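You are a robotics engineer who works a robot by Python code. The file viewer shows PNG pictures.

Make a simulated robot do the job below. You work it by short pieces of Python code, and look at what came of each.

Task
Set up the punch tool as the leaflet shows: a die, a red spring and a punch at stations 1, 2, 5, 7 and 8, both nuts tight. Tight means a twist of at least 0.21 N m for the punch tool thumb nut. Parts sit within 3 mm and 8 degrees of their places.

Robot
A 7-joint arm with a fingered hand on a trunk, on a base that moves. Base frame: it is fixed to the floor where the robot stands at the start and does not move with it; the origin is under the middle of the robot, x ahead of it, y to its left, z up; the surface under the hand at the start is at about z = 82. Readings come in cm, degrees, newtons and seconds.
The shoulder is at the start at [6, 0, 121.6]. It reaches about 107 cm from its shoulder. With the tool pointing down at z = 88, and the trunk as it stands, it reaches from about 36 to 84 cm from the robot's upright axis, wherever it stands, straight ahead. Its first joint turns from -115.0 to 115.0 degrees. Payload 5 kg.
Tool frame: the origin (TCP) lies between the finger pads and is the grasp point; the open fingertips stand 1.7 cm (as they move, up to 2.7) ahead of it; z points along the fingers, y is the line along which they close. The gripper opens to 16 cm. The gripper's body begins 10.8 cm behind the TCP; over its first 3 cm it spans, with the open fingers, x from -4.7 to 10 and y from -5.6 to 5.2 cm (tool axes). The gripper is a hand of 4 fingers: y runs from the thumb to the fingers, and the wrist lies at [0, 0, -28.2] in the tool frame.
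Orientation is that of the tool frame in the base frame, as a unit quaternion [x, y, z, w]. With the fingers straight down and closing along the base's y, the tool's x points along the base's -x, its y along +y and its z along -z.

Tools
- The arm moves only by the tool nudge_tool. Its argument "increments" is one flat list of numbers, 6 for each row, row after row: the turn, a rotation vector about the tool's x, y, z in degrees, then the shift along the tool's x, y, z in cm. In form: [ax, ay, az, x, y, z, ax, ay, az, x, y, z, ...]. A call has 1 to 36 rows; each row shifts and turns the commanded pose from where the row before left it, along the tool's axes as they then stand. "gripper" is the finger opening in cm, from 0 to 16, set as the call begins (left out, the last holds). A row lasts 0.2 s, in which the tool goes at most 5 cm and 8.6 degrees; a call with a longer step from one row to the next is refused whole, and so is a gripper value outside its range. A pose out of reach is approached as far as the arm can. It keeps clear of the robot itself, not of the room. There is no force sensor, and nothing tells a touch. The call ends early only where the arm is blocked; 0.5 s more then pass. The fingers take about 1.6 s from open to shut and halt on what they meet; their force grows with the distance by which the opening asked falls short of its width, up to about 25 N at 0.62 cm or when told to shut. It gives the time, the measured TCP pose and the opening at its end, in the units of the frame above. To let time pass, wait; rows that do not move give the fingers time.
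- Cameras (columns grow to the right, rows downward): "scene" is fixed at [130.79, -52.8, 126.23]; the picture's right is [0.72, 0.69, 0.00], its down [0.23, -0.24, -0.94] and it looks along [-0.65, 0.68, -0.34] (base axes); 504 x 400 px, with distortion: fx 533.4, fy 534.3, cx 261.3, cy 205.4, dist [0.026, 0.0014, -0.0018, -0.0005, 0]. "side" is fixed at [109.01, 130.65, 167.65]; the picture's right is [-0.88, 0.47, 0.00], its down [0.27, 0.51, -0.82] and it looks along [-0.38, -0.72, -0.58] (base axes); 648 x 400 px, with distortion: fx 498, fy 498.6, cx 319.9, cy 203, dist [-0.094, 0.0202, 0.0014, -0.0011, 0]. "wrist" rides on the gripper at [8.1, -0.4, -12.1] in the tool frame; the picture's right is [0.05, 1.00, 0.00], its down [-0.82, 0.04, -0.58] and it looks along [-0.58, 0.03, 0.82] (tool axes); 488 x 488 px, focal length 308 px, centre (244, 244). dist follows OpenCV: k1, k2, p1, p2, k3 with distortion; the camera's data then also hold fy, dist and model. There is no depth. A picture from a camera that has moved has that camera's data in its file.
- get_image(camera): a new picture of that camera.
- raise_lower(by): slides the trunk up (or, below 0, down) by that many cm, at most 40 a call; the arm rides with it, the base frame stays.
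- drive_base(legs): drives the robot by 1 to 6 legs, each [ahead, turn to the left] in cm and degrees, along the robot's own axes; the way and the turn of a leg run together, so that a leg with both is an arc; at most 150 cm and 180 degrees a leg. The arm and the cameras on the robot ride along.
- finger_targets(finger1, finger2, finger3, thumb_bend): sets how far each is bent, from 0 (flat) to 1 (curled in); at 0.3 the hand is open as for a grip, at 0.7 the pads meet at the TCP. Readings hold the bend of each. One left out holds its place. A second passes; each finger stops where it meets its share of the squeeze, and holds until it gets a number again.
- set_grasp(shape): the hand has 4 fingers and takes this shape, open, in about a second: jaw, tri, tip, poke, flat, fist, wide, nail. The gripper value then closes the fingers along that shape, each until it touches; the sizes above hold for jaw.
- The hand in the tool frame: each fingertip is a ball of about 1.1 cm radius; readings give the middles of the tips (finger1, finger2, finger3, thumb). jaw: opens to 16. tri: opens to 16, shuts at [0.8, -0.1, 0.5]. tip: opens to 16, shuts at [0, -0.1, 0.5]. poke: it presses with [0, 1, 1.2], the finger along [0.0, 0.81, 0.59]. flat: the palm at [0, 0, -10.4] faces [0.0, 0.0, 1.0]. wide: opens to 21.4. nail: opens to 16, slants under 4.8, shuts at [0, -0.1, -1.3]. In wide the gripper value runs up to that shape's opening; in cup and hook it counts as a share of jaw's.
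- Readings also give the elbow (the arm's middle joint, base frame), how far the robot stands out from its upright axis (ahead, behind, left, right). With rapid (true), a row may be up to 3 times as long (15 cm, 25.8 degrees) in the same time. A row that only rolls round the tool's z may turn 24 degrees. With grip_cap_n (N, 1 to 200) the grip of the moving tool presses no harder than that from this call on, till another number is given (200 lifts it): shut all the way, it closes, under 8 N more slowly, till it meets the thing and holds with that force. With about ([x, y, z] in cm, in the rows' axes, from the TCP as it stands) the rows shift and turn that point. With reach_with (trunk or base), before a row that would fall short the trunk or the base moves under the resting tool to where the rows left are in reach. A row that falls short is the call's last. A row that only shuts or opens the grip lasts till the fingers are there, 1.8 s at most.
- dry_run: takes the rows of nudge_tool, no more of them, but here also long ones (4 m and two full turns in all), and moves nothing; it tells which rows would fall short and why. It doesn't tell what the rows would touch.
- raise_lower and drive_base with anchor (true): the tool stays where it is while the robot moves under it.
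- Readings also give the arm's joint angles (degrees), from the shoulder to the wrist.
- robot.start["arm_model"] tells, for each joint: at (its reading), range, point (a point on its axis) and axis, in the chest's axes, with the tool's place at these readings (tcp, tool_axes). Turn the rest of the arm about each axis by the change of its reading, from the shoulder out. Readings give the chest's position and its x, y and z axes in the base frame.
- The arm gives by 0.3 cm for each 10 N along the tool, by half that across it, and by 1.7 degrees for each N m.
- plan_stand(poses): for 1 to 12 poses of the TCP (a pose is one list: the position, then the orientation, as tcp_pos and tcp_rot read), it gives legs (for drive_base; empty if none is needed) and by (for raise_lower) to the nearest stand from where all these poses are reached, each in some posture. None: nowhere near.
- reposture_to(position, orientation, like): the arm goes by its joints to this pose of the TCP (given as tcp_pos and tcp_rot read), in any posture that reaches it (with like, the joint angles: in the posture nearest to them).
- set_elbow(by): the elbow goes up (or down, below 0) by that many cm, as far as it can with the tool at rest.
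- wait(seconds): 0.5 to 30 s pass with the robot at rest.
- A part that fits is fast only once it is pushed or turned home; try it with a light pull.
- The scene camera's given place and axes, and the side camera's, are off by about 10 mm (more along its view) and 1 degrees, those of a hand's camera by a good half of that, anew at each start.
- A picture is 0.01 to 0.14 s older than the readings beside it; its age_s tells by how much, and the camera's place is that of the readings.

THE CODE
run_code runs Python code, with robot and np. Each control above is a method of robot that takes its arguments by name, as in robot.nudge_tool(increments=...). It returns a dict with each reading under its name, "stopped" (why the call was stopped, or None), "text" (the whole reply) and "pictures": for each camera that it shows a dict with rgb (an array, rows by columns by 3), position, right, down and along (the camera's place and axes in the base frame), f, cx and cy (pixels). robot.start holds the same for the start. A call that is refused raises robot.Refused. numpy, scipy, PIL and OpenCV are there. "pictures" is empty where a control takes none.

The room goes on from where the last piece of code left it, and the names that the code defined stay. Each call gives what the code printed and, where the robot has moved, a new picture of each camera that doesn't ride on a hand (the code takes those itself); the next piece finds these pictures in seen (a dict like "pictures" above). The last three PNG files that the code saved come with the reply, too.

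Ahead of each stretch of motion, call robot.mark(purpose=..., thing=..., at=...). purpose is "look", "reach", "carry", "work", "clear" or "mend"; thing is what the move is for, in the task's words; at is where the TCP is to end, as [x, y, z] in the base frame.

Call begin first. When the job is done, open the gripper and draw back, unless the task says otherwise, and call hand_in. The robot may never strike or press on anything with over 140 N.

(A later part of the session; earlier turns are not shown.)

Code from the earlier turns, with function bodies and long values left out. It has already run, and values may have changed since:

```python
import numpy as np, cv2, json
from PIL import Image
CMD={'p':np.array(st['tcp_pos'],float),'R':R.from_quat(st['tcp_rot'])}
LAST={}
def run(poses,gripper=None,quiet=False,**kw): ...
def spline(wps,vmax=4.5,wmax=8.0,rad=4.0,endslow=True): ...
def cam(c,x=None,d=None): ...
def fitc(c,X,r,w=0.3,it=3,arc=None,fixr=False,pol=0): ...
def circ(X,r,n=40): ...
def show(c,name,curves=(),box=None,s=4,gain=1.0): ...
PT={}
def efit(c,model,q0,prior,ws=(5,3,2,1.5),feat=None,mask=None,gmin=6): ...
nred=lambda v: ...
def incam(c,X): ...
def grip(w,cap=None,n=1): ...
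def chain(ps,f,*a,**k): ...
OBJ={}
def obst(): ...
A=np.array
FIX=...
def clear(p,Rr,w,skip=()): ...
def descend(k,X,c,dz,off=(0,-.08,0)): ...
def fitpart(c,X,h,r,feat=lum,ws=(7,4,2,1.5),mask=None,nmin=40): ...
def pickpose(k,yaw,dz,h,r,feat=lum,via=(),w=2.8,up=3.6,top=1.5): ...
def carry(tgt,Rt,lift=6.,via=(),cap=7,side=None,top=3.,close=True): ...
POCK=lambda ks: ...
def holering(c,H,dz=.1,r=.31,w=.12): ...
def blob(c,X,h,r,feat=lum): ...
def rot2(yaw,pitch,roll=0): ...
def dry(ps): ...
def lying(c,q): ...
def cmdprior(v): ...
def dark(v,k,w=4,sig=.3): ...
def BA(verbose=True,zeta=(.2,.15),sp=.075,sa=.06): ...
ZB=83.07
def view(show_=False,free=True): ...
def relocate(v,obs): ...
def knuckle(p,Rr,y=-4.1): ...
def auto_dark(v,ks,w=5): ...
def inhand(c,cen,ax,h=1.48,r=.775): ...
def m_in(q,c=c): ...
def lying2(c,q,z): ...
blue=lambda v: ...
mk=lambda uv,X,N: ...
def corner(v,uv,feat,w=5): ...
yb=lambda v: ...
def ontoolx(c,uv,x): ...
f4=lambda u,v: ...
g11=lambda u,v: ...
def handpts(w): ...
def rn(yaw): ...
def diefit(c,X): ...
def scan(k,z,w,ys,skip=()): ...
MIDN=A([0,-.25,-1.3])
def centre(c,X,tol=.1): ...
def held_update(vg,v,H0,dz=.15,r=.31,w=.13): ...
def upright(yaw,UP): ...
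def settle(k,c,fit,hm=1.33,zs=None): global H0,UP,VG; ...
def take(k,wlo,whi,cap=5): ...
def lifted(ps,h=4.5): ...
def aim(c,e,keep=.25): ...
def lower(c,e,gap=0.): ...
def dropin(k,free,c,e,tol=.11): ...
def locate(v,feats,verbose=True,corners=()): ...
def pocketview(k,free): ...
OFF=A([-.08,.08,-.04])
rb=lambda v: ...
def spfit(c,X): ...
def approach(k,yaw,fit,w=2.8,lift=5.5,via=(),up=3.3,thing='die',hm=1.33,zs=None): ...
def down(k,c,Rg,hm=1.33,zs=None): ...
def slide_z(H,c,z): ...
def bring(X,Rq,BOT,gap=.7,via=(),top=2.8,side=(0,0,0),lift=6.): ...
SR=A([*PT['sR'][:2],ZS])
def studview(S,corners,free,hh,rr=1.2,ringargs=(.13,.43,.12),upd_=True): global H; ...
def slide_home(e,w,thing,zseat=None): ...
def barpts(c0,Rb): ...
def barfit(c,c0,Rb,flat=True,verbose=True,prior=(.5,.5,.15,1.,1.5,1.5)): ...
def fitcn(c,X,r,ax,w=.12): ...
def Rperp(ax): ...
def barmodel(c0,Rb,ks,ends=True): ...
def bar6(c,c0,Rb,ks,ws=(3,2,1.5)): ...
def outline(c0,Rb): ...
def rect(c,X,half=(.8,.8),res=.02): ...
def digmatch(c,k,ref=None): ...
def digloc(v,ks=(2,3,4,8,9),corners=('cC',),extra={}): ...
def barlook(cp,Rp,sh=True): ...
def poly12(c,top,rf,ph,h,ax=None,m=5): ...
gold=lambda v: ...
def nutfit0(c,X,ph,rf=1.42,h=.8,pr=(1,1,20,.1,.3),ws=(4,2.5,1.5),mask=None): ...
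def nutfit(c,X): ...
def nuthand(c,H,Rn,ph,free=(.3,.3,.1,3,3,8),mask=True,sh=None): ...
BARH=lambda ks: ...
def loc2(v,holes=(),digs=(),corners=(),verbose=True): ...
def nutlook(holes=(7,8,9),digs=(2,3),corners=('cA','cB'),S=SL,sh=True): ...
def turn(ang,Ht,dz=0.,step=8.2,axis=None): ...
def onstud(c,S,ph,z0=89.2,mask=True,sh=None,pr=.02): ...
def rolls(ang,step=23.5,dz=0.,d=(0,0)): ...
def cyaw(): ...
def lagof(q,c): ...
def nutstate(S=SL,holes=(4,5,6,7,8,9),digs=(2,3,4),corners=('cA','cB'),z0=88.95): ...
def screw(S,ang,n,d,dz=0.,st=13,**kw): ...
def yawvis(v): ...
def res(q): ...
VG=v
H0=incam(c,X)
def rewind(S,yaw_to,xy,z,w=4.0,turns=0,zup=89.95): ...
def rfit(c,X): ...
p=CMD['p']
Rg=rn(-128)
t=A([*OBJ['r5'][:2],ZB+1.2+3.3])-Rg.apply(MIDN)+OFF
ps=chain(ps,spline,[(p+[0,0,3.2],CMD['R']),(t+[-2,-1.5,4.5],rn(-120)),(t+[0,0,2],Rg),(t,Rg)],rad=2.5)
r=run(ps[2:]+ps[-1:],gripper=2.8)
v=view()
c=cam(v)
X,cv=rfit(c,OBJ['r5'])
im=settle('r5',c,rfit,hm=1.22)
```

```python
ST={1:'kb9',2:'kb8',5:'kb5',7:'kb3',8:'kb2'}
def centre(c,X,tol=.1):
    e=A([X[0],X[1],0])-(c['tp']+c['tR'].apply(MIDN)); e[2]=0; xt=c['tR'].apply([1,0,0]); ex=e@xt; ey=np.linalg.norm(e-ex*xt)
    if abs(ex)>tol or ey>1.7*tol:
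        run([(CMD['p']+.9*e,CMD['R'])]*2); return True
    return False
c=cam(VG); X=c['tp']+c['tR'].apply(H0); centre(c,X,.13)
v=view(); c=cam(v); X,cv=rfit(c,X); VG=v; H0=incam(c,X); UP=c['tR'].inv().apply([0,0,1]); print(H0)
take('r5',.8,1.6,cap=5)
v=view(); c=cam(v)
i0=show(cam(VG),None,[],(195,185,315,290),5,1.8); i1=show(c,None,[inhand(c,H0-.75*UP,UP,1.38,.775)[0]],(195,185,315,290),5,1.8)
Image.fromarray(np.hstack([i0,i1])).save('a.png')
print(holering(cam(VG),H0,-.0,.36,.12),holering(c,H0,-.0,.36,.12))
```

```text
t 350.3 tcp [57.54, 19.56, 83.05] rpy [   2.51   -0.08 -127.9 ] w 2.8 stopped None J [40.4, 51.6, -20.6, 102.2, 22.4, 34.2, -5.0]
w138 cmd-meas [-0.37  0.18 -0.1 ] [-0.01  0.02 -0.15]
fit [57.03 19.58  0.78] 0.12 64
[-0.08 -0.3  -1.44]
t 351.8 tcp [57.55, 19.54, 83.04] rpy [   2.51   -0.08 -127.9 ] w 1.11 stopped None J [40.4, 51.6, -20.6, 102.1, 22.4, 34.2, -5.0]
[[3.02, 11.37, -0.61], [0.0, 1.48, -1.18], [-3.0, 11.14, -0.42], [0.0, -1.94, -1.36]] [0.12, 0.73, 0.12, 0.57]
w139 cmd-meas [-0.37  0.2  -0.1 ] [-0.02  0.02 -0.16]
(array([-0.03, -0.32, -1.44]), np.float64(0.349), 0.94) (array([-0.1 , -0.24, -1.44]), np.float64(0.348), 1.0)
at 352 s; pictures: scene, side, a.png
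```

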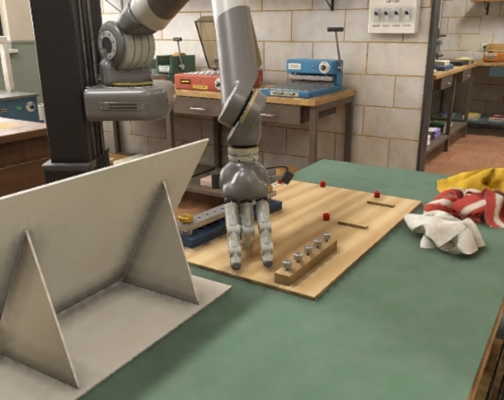

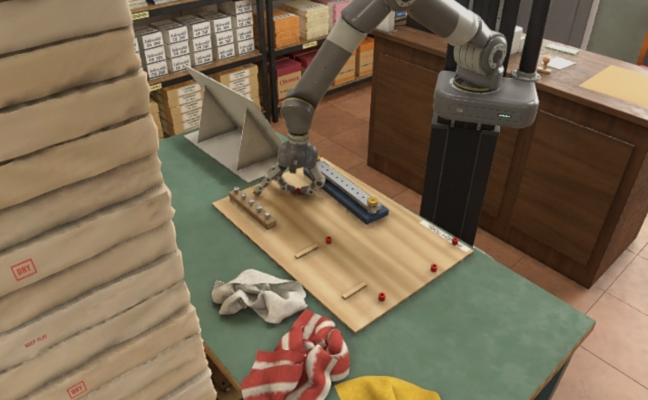

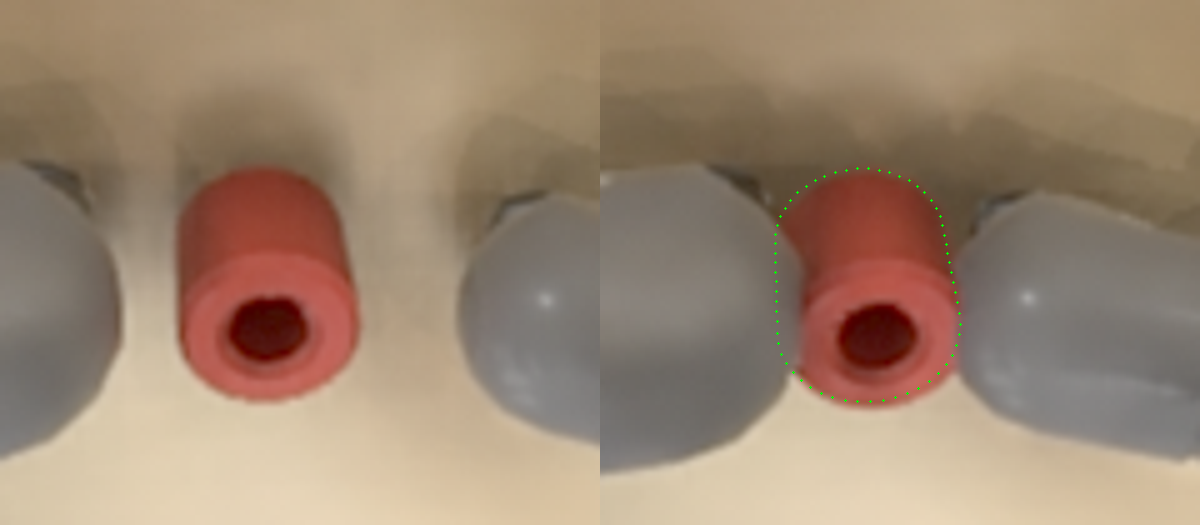

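```python
HS=1.5
def sphand(c,H,UP_,sh=False):
    """top centre and axis of the held spring, in the tool frame"""
    def mk(q):
        u=UP_+A([q[2],q[3],0]); u/=np.linalg.norm(u); return H+A([q[0],q[1],0]),u
    def mm(q):
        h,u=mk(q); return inhand(c,h-u*.75,u,1.38,.775)
    ms=lambda uv,X,N:np.abs(c['tR'].inv().apply(N)[:,1])<.72
    q,i=efit(c,mm,np.zeros(4),[.3,.3,.2,.2],feat=nred,ws=(4,2.5,1.5),gmin=3,mask=ms); h,u=mk(q)
    print('spring top',h,'tilt',np.degrees(u-UP_)[:2],'foot',h-HS*u,i['med'],i['n'],'ring',holering(c,h,-.06,.35,.1))
    return h,u,mm(q)[0]
print('ref'); sphand(cam(VG),H0,UP)
H,UPS,_=sphand(c,H0,UP)
Rq=upright(-84,UP); BOT=H-HS*UPS; X=PT[ST[8]]
robot.mark(purpose='carry',thing='red spring',at=[float(x) for x in X-Rq.apply(BOT)])
r=bring(X,Rq,BOT,gap=.6,top=2.2,lift=6.8)
def spview(st,holes=(1,2,3,4,5,6,7,8,9),digs=(2,3,4,7,8,9),corners=('cA','cB','cC','cD'),skip=()):
    global H,UPS,BOT
    v=view(); c=loc2(v,[i for i in holes if 'kb%d'%i!=ST[st] and 'kb%d'%i not in skip],digs,corners)
    H,UPS,cv=sphand(c,H,UP); BOT=H-HS*UPS
    e=c['tp']+c['tR'].apply(BOT)-PT[ST[st]]; print('foot from hole',e,'axis',np.degrees(c['tR'].apply(UPS))[:2],'cmd-true',CMD['p']-c['tp'])
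    show(c,'a.png',[cv,circ(PT[ST[st]],.32,24)],(170,130,330,310),5,1.4); return c,e
c,e=spview(8); show(c,'b.png',[],None,2,1.3)
```

```text
ref
spring top [-0.12 -0.28 -1.44] tilt [-2.81  1.84] foot [-0.05 -0.39  0.06] 0.11 24 ring (array([ 0.01, -0.32, -1.44]), np.float64(0.347), 0.94)
spring top [-0.23 -0.2  -1.44] tilt [-6.3  3.3] foot [-0.07 -0.36  0.05] 0.23 24 ring (array([-0.17, -0.23, -1.44]), np.float64(0.424), 0.61)
t 354.4 tcp [47.16, 18.64, 88.24] rpy [  2.52   0.11 -84.16] w 1.07 stopped None J [53.0, 35.2, -9.3, 122.3, 10.9, 24.9, -42.2]
w140 cmd-meas [-0.29  0.07 -0.17] [ 0.01 -0.11 -0.02]
loc ['kb1', 'kb3', 'kb4', 'kb5', 'g7', 'cC', 'cD'] [-0.1   0.02  0.02] [-0.4 -0.4 -0.1 -0.4  0.  -0.3  0.2  0.1  0.2  1.5 -0.   0.2 -0.   0.5]
spring top [-0.27 -0.29 -1.44] tilt [-9.19 -1.01] foot [-0.03 -0.33  0.04] 0.24 21 ring (array([-0.14, -0.22, -1.44]), np.float64(0.432), 0.57)
foot from hole [0.14 0.07 0.76] axis [ 0.09 -9.21] cmd-true [-0.19  0.04 -0.19]
at 354 s; pictures: scene, side, a.png, b.png
```

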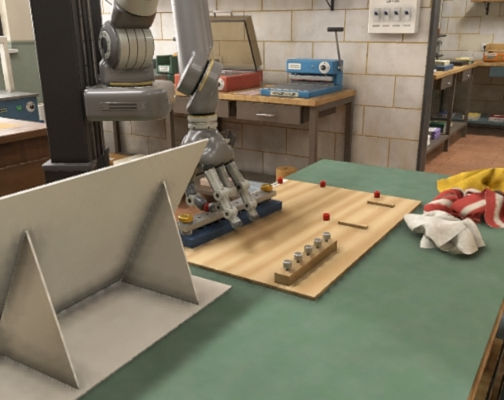

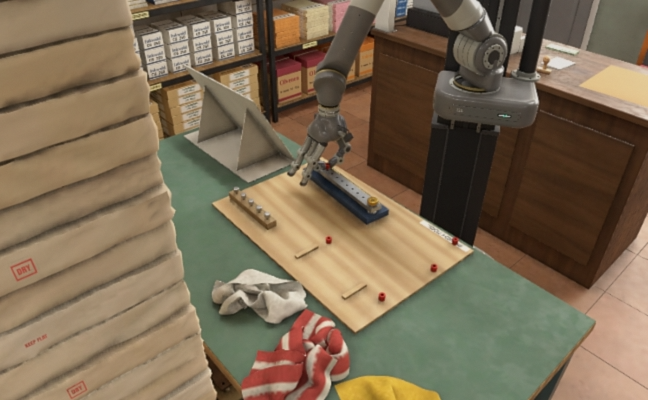

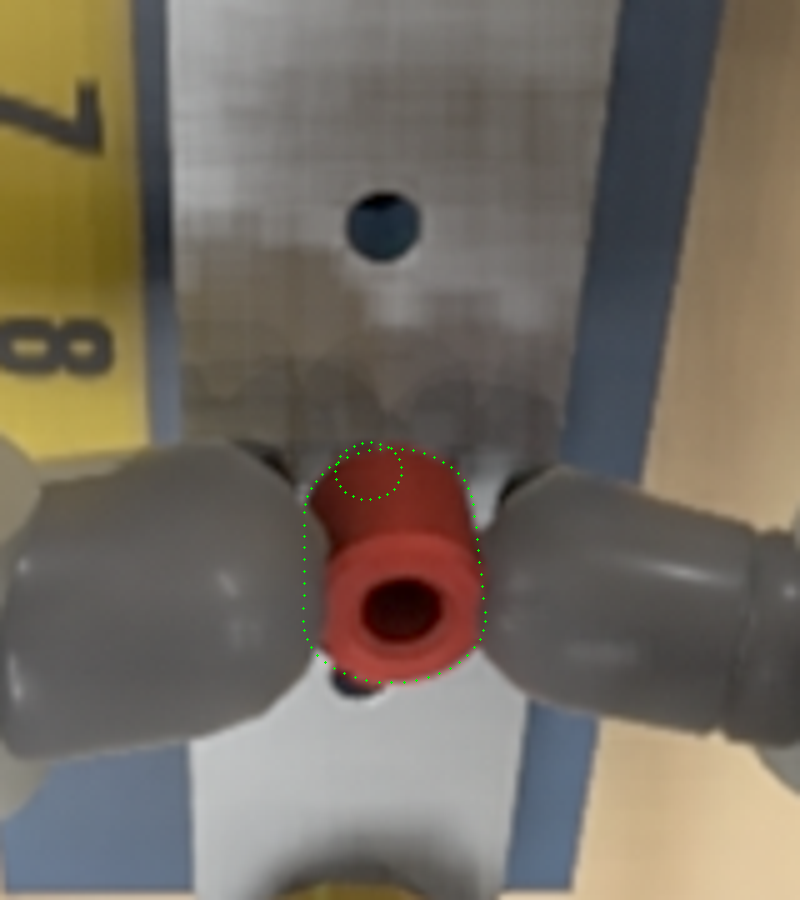

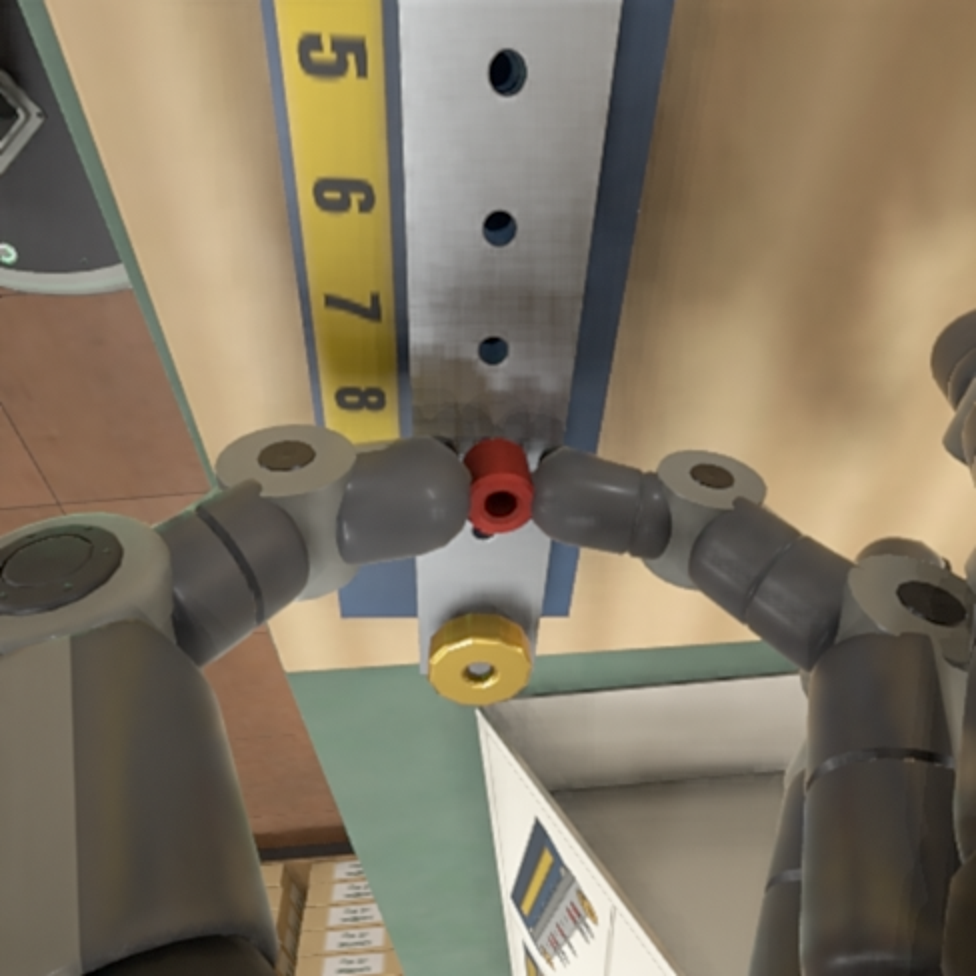

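```python
def spref():
    global DF
    h,u,_=sphand(cam(VG),H0,UP); DF=(H0-HS*UP)-(h-HS*u); DF[2]=0
spref()
def spview(st,holes=(1,2,3,4,5,6,7,8,9),digs=(2,3,4,7,8,9),corners=('cA','cB','cC','cD'),skip=()):
    global H,UPS,BOT
    v=view(); c=loc2(v,[i for i in holes if 'kb%d'%i!=ST[st] and 'kb%d'%i not in skip],digs,corners)
    h,u,cv=sphand(c,H0,UP); foot=h-HS*u+DF
    top=H0+holering(c,H0,-.06,.35,.14)[0]-holering(cam(VG),H0,-.06,.35,.14)[0]
    BOT=foot.copy(); BOT[:2]+=.2*(top-foot-HS*UP)[:2]; print('top',top,'foot',foot)
    e=c['tp']+c['tR'].apply(BOT)-PT[ST[st]]; print('foot from hole',e,'cmd-true',CMD['p']-c['tp'])
    show(c,'a.png',[cv,circ(PT[ST[st]],.32,24)],(170,130,330,310),5,1.4); return c,e
e=A([.17,.04,.76])
p=CMD['p']-e+[0,0,.12+.08]; h=CMD['p'][2]-p[2]
r=run([(p+[0,0,h*.5],CMD['R']),(p+[0,0,h*.2],CMD['R']),(p,CMD['R'])])
c,e=spview(8)
```

```text
spring top [-0.12 -0.28 -1.44] tilt [-2.81  1.84] foot [-0.05 -0.39  0.06] 0.11 24 ring (array([ 0.01, -0.32, -1.44]), np.float64(0.347), 0.94)
t 355.2 tcp [47.01, 18.54, 87.66] rpy [  2.36   0.12 -84.16] w 1.07 stopped None J [53.5, 36.0, -8.9, 122.3, 11.4, 24.0, -42.3]
w141 cmd-meas [-0.22  0.09 -0.13] [-0.08 -0.21  0.21]
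loc ['kb1', 'kb3', 'kb4', 'kb5', 'g7', 'cC', 'cD'] [-0.01 -0.02 -0.03] [-0.5 -0.5 -0.2 -0.5 -0.  -0.3  0.2  0.1  0.2  1.6  0.2  0.3 -0.1  0.8]
spring top [-0.22 -0.22 -1.44] tilt [-6.54  2.52] foot [-0.05 -0.35  0.05] 0.17 24 ring (array([-0.11, -0.19, -1.44]), np.float64(0.414), 0.71)
top [-0.15 -0.23 -1.44] foot [-0.09 -0.32  0.05]
foot from hole [ 0.   -0.09  0.1 ] cmd-true [-0.21  0.1  -0.1 ]
at 355 s; pictures: scene, side, a.png
```

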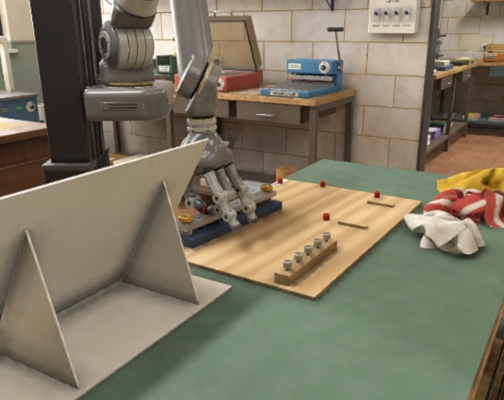

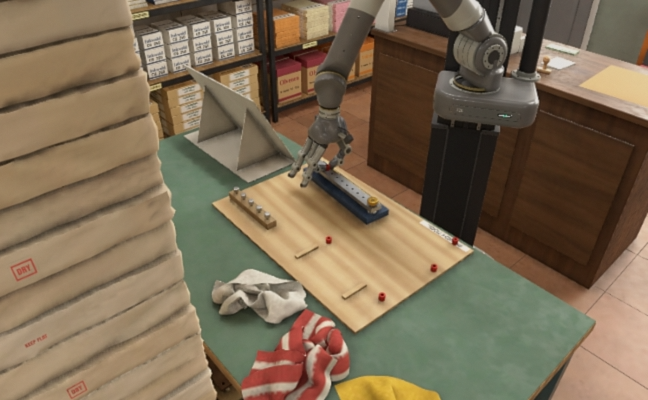

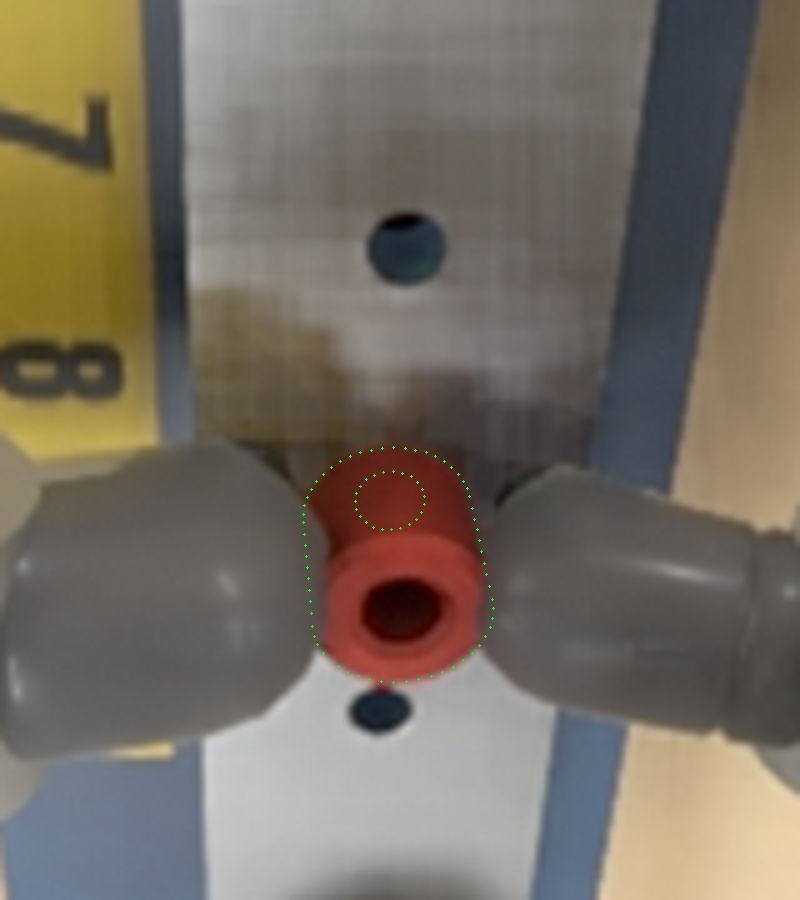

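```python
SPOS={}
def setdown(st,e,w=2.7,holes=(1,2,3,4,5,6,7,8,9),digs=(2,3,4,7,8,9),corners=('cA','cB','cC','cD'),skip=()):
    p=CMD['p']-e*[1,1,0]; run([(p-[0,0,e[2]*.3],CMD['R']),(p-[0,0,e[2]*.9],CMD['R'])])
    robot.mark(purpose='clear',thing='red spring',at=[float(x) for x in CMD['p']])
    r=grip(w); print(r['fingertips'])
    v=view(); c=loc2(v,[i for i in holes if 'kb%d'%i!=ST[st] and 'kb%d'%i not in skip],digs,corners)
    X,cv=rfit(c,PT[ST[st]]+[0,0,HS]); Y,rr,md,inl=fitc(c,X-[0,0,.06],.35,.14,pol=1)
    print('spring from hole',X-PT[ST[st]],'bore',Y-PT[ST[st]],round(rr,2),inl); SPOS[st]=X
    FIX['S%d'%st]=(X[:2],X[:2],.78,X[2])
    show(c,'a.png',[cv,circ(PT[ST[st]]+[0,0,HS-.06],.35,24)],(170,130,330,310),5,1.4); return c
c=setdown(8,e)
```

```text
t 355.9 tcp [46.95, 18.66, 87.68] rpy [  2.36   0.12 -84.24] w 1.07 stopped None J [53.5, 36.0, -8.9, 122.4, 11.5, 23.8, -42.2]
t 357.5 tcp [46.95, 18.67, 87.7] rpy [  2.36   0.12 -84.24] w 2.66 stopped None J [53.5, 35.9, -8.9, 122.4, 11.5, 23.8, -42.3]
[[3.03, 12.49, -1.51], [-0.01, 2.44, -1.2], [-2.99, 12.43, -1.4], [-0.02, -2.64, -1.4]]
w142 cmd-meas [-0.1   0.17 -0.19] [-0.07 -0.16  0.2 ]
loc ['kb1', 'kb3', 'kb4', 'kb5', 'g7', 'cC', 'cD'] [ 0.07  0.04 -0.02] [-0.5 -0.5 -0.2 -0.4 -0.  -0.3  0.2  0.1  0.2  1.6  0.1  0.2  0.   0.6]
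fit [46.76 18.46  0.79] 0.12 64
spring from hole [-0.03 -0.09  1.5 ] bore [-0.04 -0.09  1.44] 0.35 0.9861111111111112
at 358 s; pictures: scene, side, a.png
```

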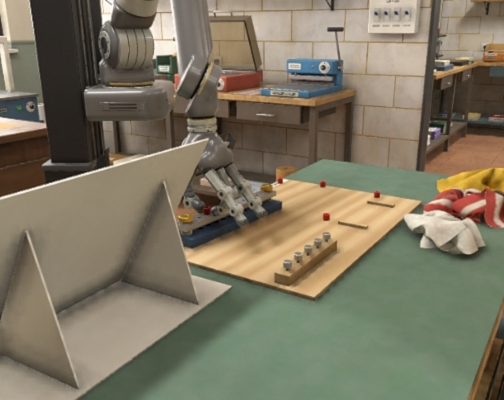

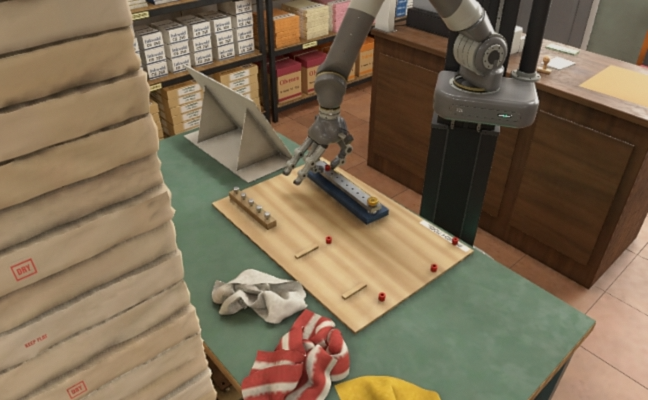

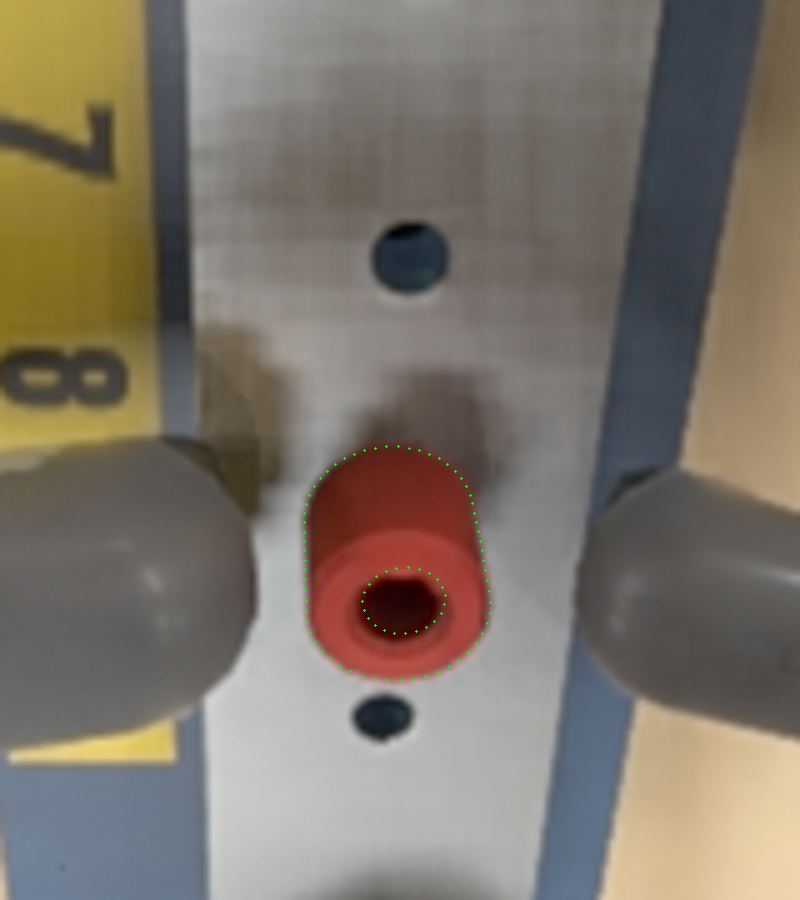

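```python
def approach2(k,yaw,fit,w=2.8,lift=3.6,via=(),up=3.3,thing='red spring',hm=1.22,zs=None,high=3.5):
    zs=ZB if zs is None else zs
    Rg=rn(yaw); t=A([*OBJ[k][:2],zs+hm+up])-Rg.apply(MIDN)+OFF; p=CMD['p']
    robot.mark(purpose='reach',thing=thing,at=[float(x) for x in t-[0,0,up]])
    ps=[(p+[0,0,z],CMD['R']) for z in (.8,2.0)]
    ps=chain(ps,spline,[(p+[0,0,lift],CMD['R'])]+list(via)+[(t+[0,0,high],Rg),(t,Rg)],rad=2.5)
    cl=[clear(q,r_,w,[k]) for q,r_ in ps]; print(cl); assert min(x[0] for x in cl[2:])>1.0
    run(ps+ps[-1:],gripper=w)
    v=view(); c=cam(v); X,cv=fit(c,OBJ[k]); assert np.linalg.norm(X-OBJ[k])<.8; OBJ[k]=X
    show(c,'b.png',[cv],None,2,1.3); return v,c
v,c=approach2('r4',-130,rfit,lift=4.2,high=4.5)
st=lambda k:np.linspace(A([*FIX[k][0],83.5]),A([*FIX[k][1],83.5]),15)
show(c,'b.png',[st('st1')],None,2,1.3)
```

```text
[(0.4, 'S8'), (1.2, 'S8'), (3.1, 'S8'), (3.9, 'bar'), (4.0, 'bar'), (4.6, 'bar'), (5.7, 'sL'), (6.2, 'p1'), (5.6, 'p1'), (4.0, 'rack'), (3.1, 'rack')]
t 360.4 tcp [60.25, 43.4, 86.4] rpy [   2.36   -0.09 -130.2 ] w 2.75 stopped None J [13.7, 52.1, -25.0, 95.3, 17.9, 44.0, 22.1]
w143 cmd-meas [-0.11  0.23 -0.09] [-0.   -0.06  0.23]
fit [60.16 43.9   0.78] 0.12 64
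at 360 s; pictures: scene, side, b.png
```

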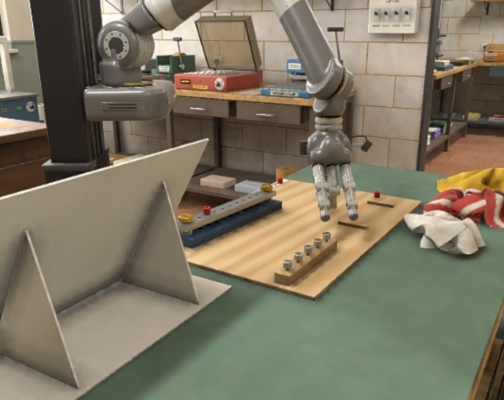

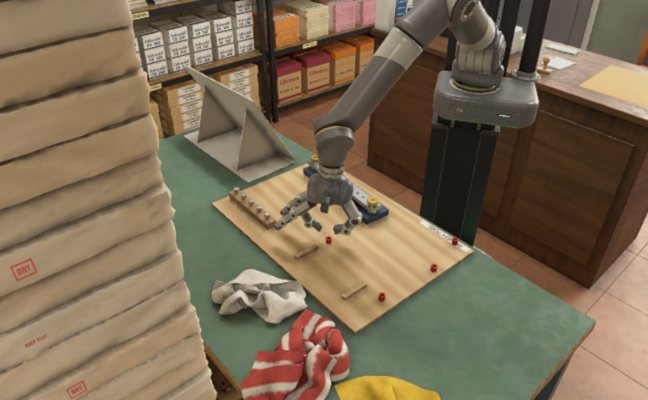

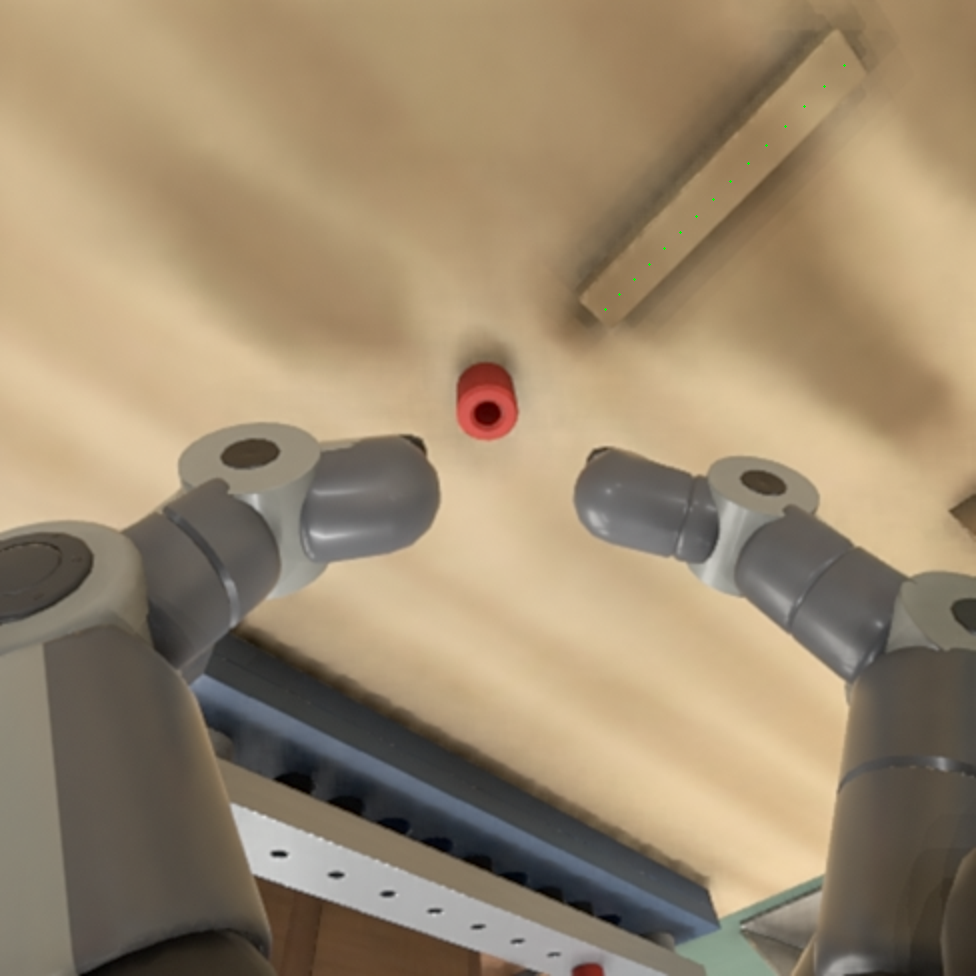

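```python
OFFL=A([-.17,.14,-.1]); OFF=A([-.18,.08,-.12])
def pickspring(k,c):
    global H,UPS,BOT
    im=settle(k,c,rfit,hm=1.22); Image.fromarray(im).save('c.png')
    assert abs(H0[0])<.2 and abs(H0[1]+.25)<.3
    take(k,.85,1.4,cap=5); spref()
def carryspring(st,lift=6.8,via=(),top=2.6,**kw):
    Rq=upright(-84,UP); BOT=A([H0[0]-.02,-.27,H0[2]])-HS*UP; X=PT[ST[st]]
    robot.mark(purpose='carry',thing='red spring',at=[float(x) for x in X-Rq.apply(BOT)])
    r=bring(X,Rq,BOT,gap=.6,top=top,lift=lift,via=via,side=(0,.6,0)); assert .85<r['gripper_width']<1.4
    return spview(st,**kw)
def lowerspring(st,c,e,**kw):
    p=aim(c,e,.5)+[0,0,.12]; h=CMD['p'][2]-p[2]
    run([(p+[0,0,h*.5],CMD['R']),(p+[0,0,h*.2],CMD['R']),(p,CMD['R'])])
    return spview(st,**kw)
pickspring('r4',c)
c,e=carryspring(7,lift=8,skip=('kb2','kb1'))
```

```text
want [60.4  43.71 83.  ] clear (1.0, 'st1')
t 361.6 tcp [60.34, 43.74, 82.97] rpy [   2.36   -0.09 -130.05] w 2.75 stopped None J [14.6, 55.8, -23.5, 93.7, 19.9, 41.3, 22.4]
w144 cmd-meas [-0.27  0.22 -0.2 ] [ 0.04 -0.02  0.07]
fit [60.13 43.88  0.78] 0.03 64
tcp [60.48 43.71 83.07] in tool [-0.1  -0.32 -1.36]
t 363.1 tcp [60.34, 43.75, 82.96] rpy [   2.36   -0.09 -130.05] w 1.13 stopped None J [14.6, 55.8, -23.5, 93.7, 19.9, 41.2, 22.4]
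[[3.04, 11.27, -0.52], [-0.08, 1.45, -1.2], [-3.0, 11.41, -0.64], [0.06, -1.95, -1.44]] [0.12, 0.73, 0.11, 0.57]
spring top [-0.16 -0.29 -1.36] tilt [-4.34  1.89] foot [-0.05 -0.41  0.13] 0.12 24 ring (array([-0.1 , -0.37, -1.37]), np.float64(0.408), 0.79)
t 365.8 tcp [46.78, 21.13, 88.39] rpy [  2.18  -0.19 -84.17] w 1.07 stopped None J [49.9, 34.4, -9.3, 123.9, 10.4, 23.9, -38.1]
w145 cmd-meas [-0.2   0.19 -0.22] [ 0.06 -0.19  0.24]
loc ['kb4', 'kb5', 'kb6', 'cC', 'cD'] [ 0.01 -0.02  0.04] [-0.1 -0.5  0.  -0.2 -0.   0.3  0.2  0.2  0.   0.3]
spring top [-0.31 -0.24 -1.36] tilt [-7.8   0.06] foot [-0.1  -0.31  0.12] 0.19 19 ring (array([-0.23, -0.2 , -1.36]), np.float64(0.416), 0.58)
top [-0.21 -0.19 -1.36] foot [-0.16 -0.29  0.12]
foot from hole [ 0.09 -0.17  0.75] cmd-true [-0.21  0.21 -0.26]
at 366 s; pictures: scene, side, c.png, a.png
```

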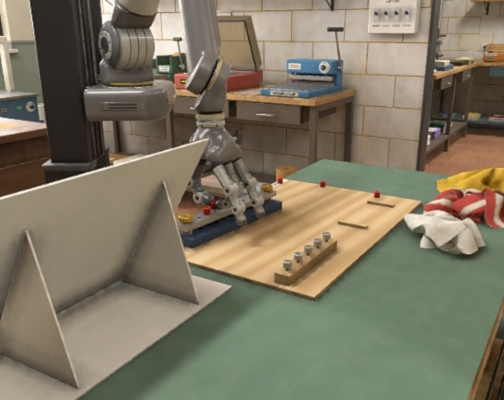

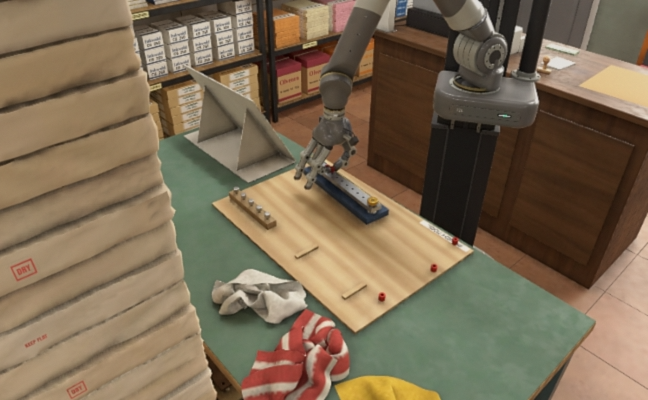

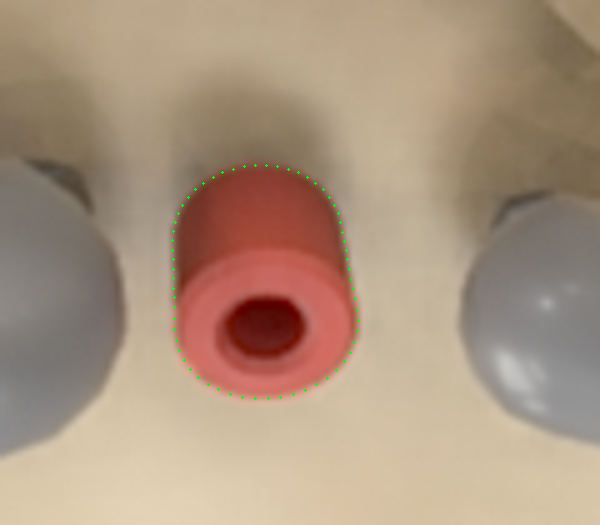

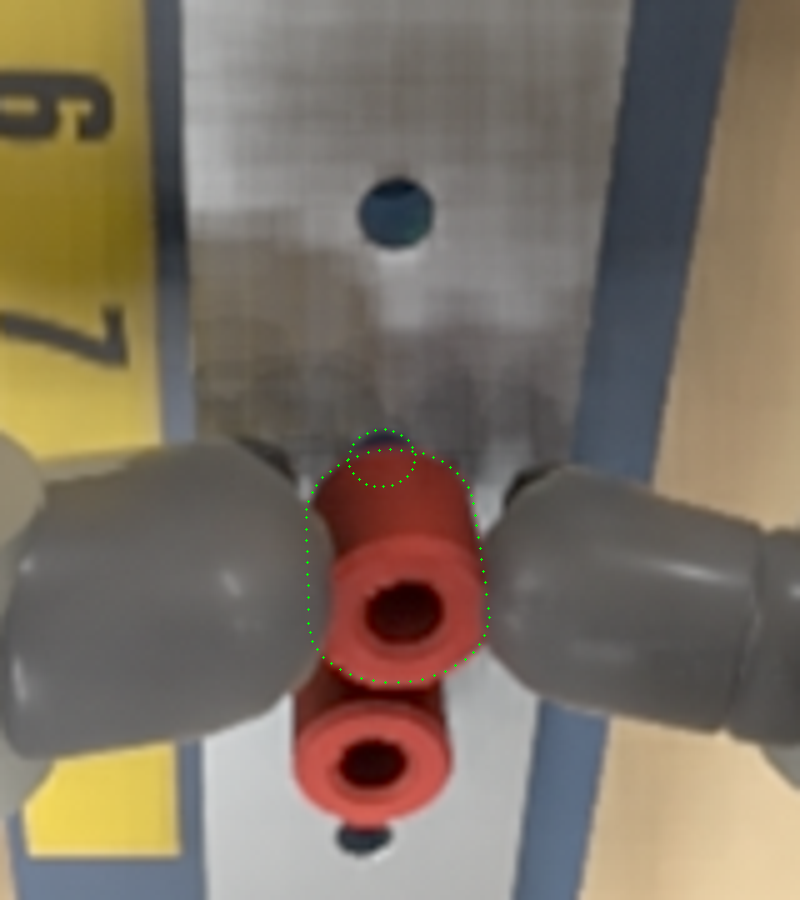

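```python
c,e=lowerspring(7,c,e,skip=('kb2','kb1'))
```

```text
t 366.7 tcp [46.71, 21.29, 87.74] rpy [  2.27  -0.11 -84.33] w 1.07 stopped None J [49.8, 35.1, -9.0, 123.9, 10.9, 22.9, -37.8]
w146 cmd-meas [-0.22  0.16 -0.12] [ 0.18 -0.16  0.28]
loc ['kb4', 'kb5', 'kb6', 'g4', 'cC', 'cD'] [0.02 0.02 0.1 ] [-0.1 -0.4 -0.  -0.2  0.2 -0.1  0.   2.7 -0.1  0.2 -0.1  0.3]
spring top [-0.26 -0.26 -1.36] tilt [-4.85 -0.07] foot [-0.13 -0.33  0.13] 0.1 18 ring (array([-0.13, -0.21, -1.36]), np.float64(0.342), 1.0)
top [-0.21 -0.19 -1.36] foot [-0.18 -0.3   0.13]
foot from hole [0.04 0.02 0.14] cmd-true [-0.24  0.14 -0.21]
at 367 s; pictures: scene, side, a.png
```

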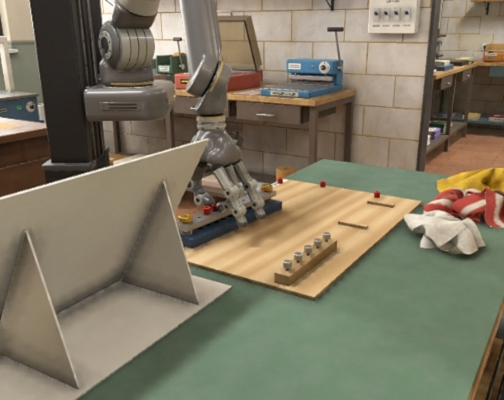

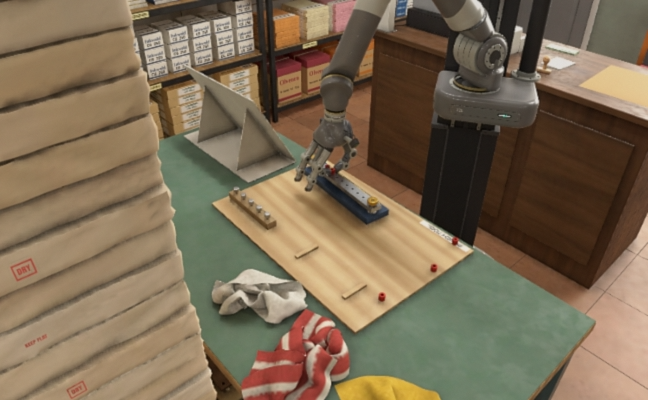

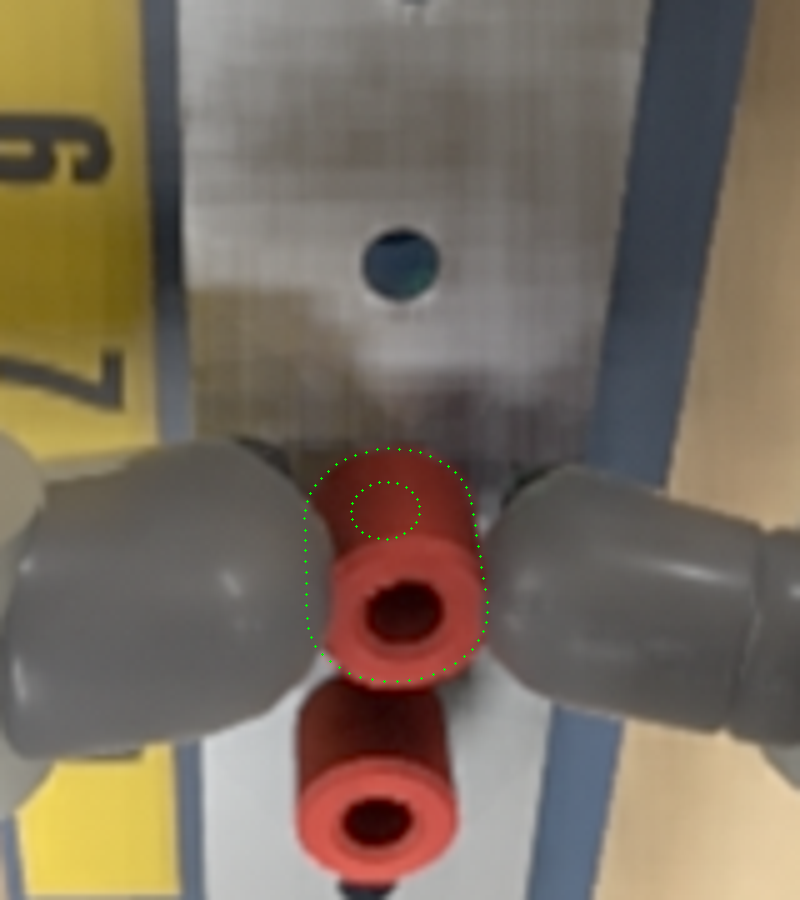

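```python
c=setdown(7,e,skip=('kb2','kb1'))
assert np.linalg.norm((SPOS[7]-PT[ST[7]])[:2])<.15
for k in ('r3',): scan(k,ZB,2.8,range(-130,-20,5))
```

```text
t 367.3 tcp [46.67, 21.32, 87.59] rpy [  2.27  -0.11 -84.33] w 1.09 stopped None J [50.0, 35.4, -8.9, 123.8, 11.1, 22.6, -37.8]
t 368.7 tcp [46.68, 21.3, 87.49] rpy [  2.27  -0.11 -84.33] w 2.71 stopped None J [50.0, 35.5, -8.8, 123.8, 11.1, 22.5, -37.8]
[[3.09, 12.33, -1.44], [0.03, 2.39, -1.16], [-2.95, 12.33, -1.35], [0.0, -2.67, -1.36]]
w147 cmd-meas [-0.35  0.24 -0.01] [ 0.13 -0.04  0.29]
loc ['kb4', 'kb5', 'kb6', 'g4', 'cC', 'cD'] [-0.06  0.12  0.06] [-0.1 -0.5  0.1 -0.3  0.2 -0.1 -0.   2.8 -0.1  0.3 -0.2  0.2]
fit [46.56 20.99  0.79] 0.13 64
spring from hole [ 0.04 -0.04  1.5 ] bore [ 0.04 -0.04  1.44] 0.35 1.0
r3 [(-130, 0.3, 'st2'), (-125, 0.9, 'st2'), (-120, 1.2, 'st2'), (-115, 0.5, 'cl2'), (-110, -0.2, 'cl2'), (-105, -0.6, 'cl2'), (-100, -0.8, 'cl2'), (-95, -0.8, 'cl2'), (-90, -0.5, 'cl2'), (-85, -0.0, 'cl2'), (-80, -0.5, 'cl2'), (-75, -0.8, 'cl2'), (-70, -0.8, 'cl2'), (-65, -0.6, 'cl2'), (-60, -0.1, 'cl2'), (-55, 0.5, 'cl2'), (-50, 1.2, 'cl2'), (-45, 1.9, 'cl2'), (-40, 2.4, 'st2'), (-35, 2.1, 'st2'), (-30, 1.7, 'st2'), (-25, 1.3, 'st2')]
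at 369 s; pictures: scene, side, a.png
```

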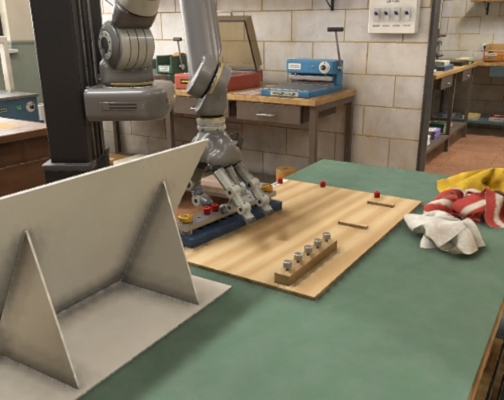

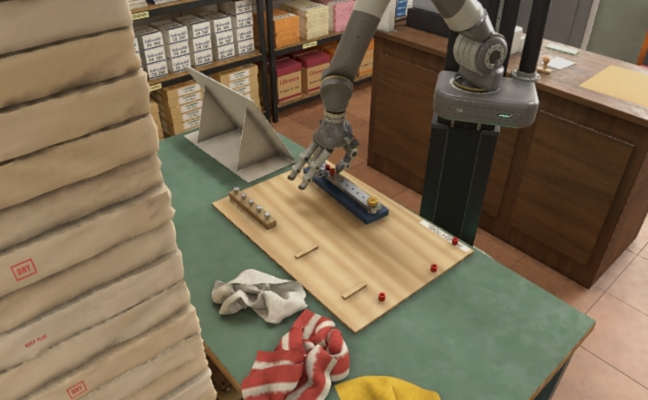

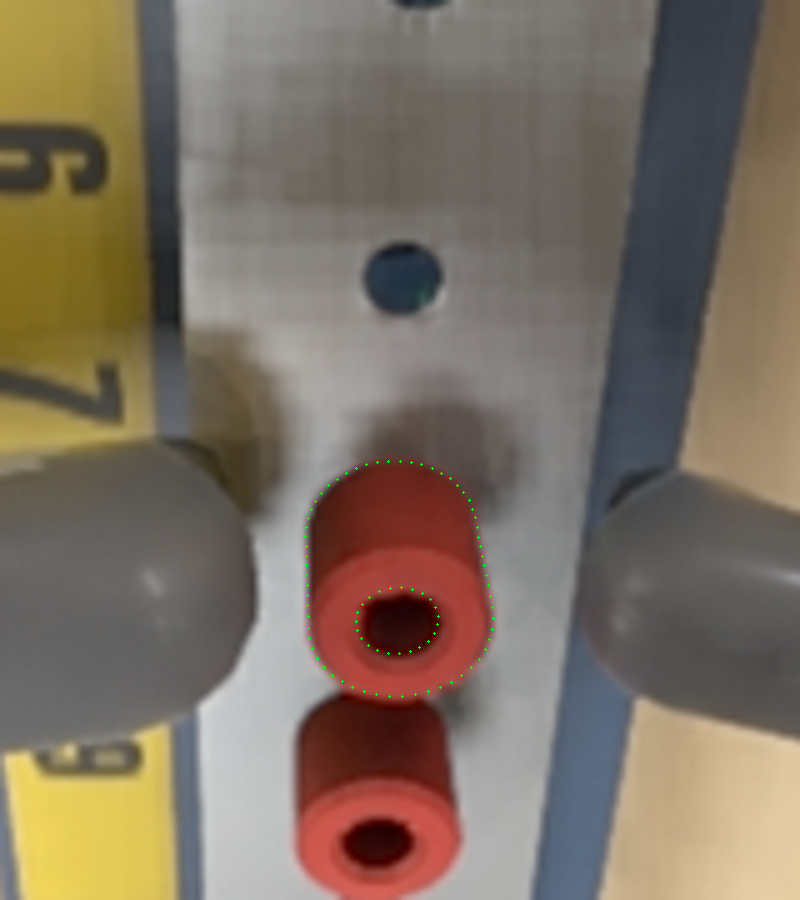

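```python
v,c=approach2('r3',-42,rfit,lift=4.4,high=4.8)
show(c,'b.png',[st('st2'),circ(OBJ['r3'],.78)],None,2,1.3)
```

```text
[(0.3, 'S7'), (1.1, 'S7'), (3.4, 'S7'), (4.2, 'bar'), (4.1, 'bar'), (4.1, 'bar'), (3.3, 'sL'), (3.7, 'sL'), (5.9, 'sL'), (6.5, 'st2'), (6.7, 'st2'), (4.7, 'cl2'), (4.2, 'cl2'), (3.3, 'cl2'), (2.6, 'cl2'), (2.6, 'cl2')]
t 373.0 tcp [59.34, 67.47, 86.28] rpy [  2.72  -0.06 -42.09] w 2.78 stopped None J [10.6, 58.3, -3.8, 75.0, -8.0, 51.6, -31.4]
w148 cmd-meas [-0.31  0.17 -0.19] [-0.09  0.13  0.17]
fit [59.04 67.32  0.78] 0.0 64
at 373 s; pictures: scene, side, b.png
```

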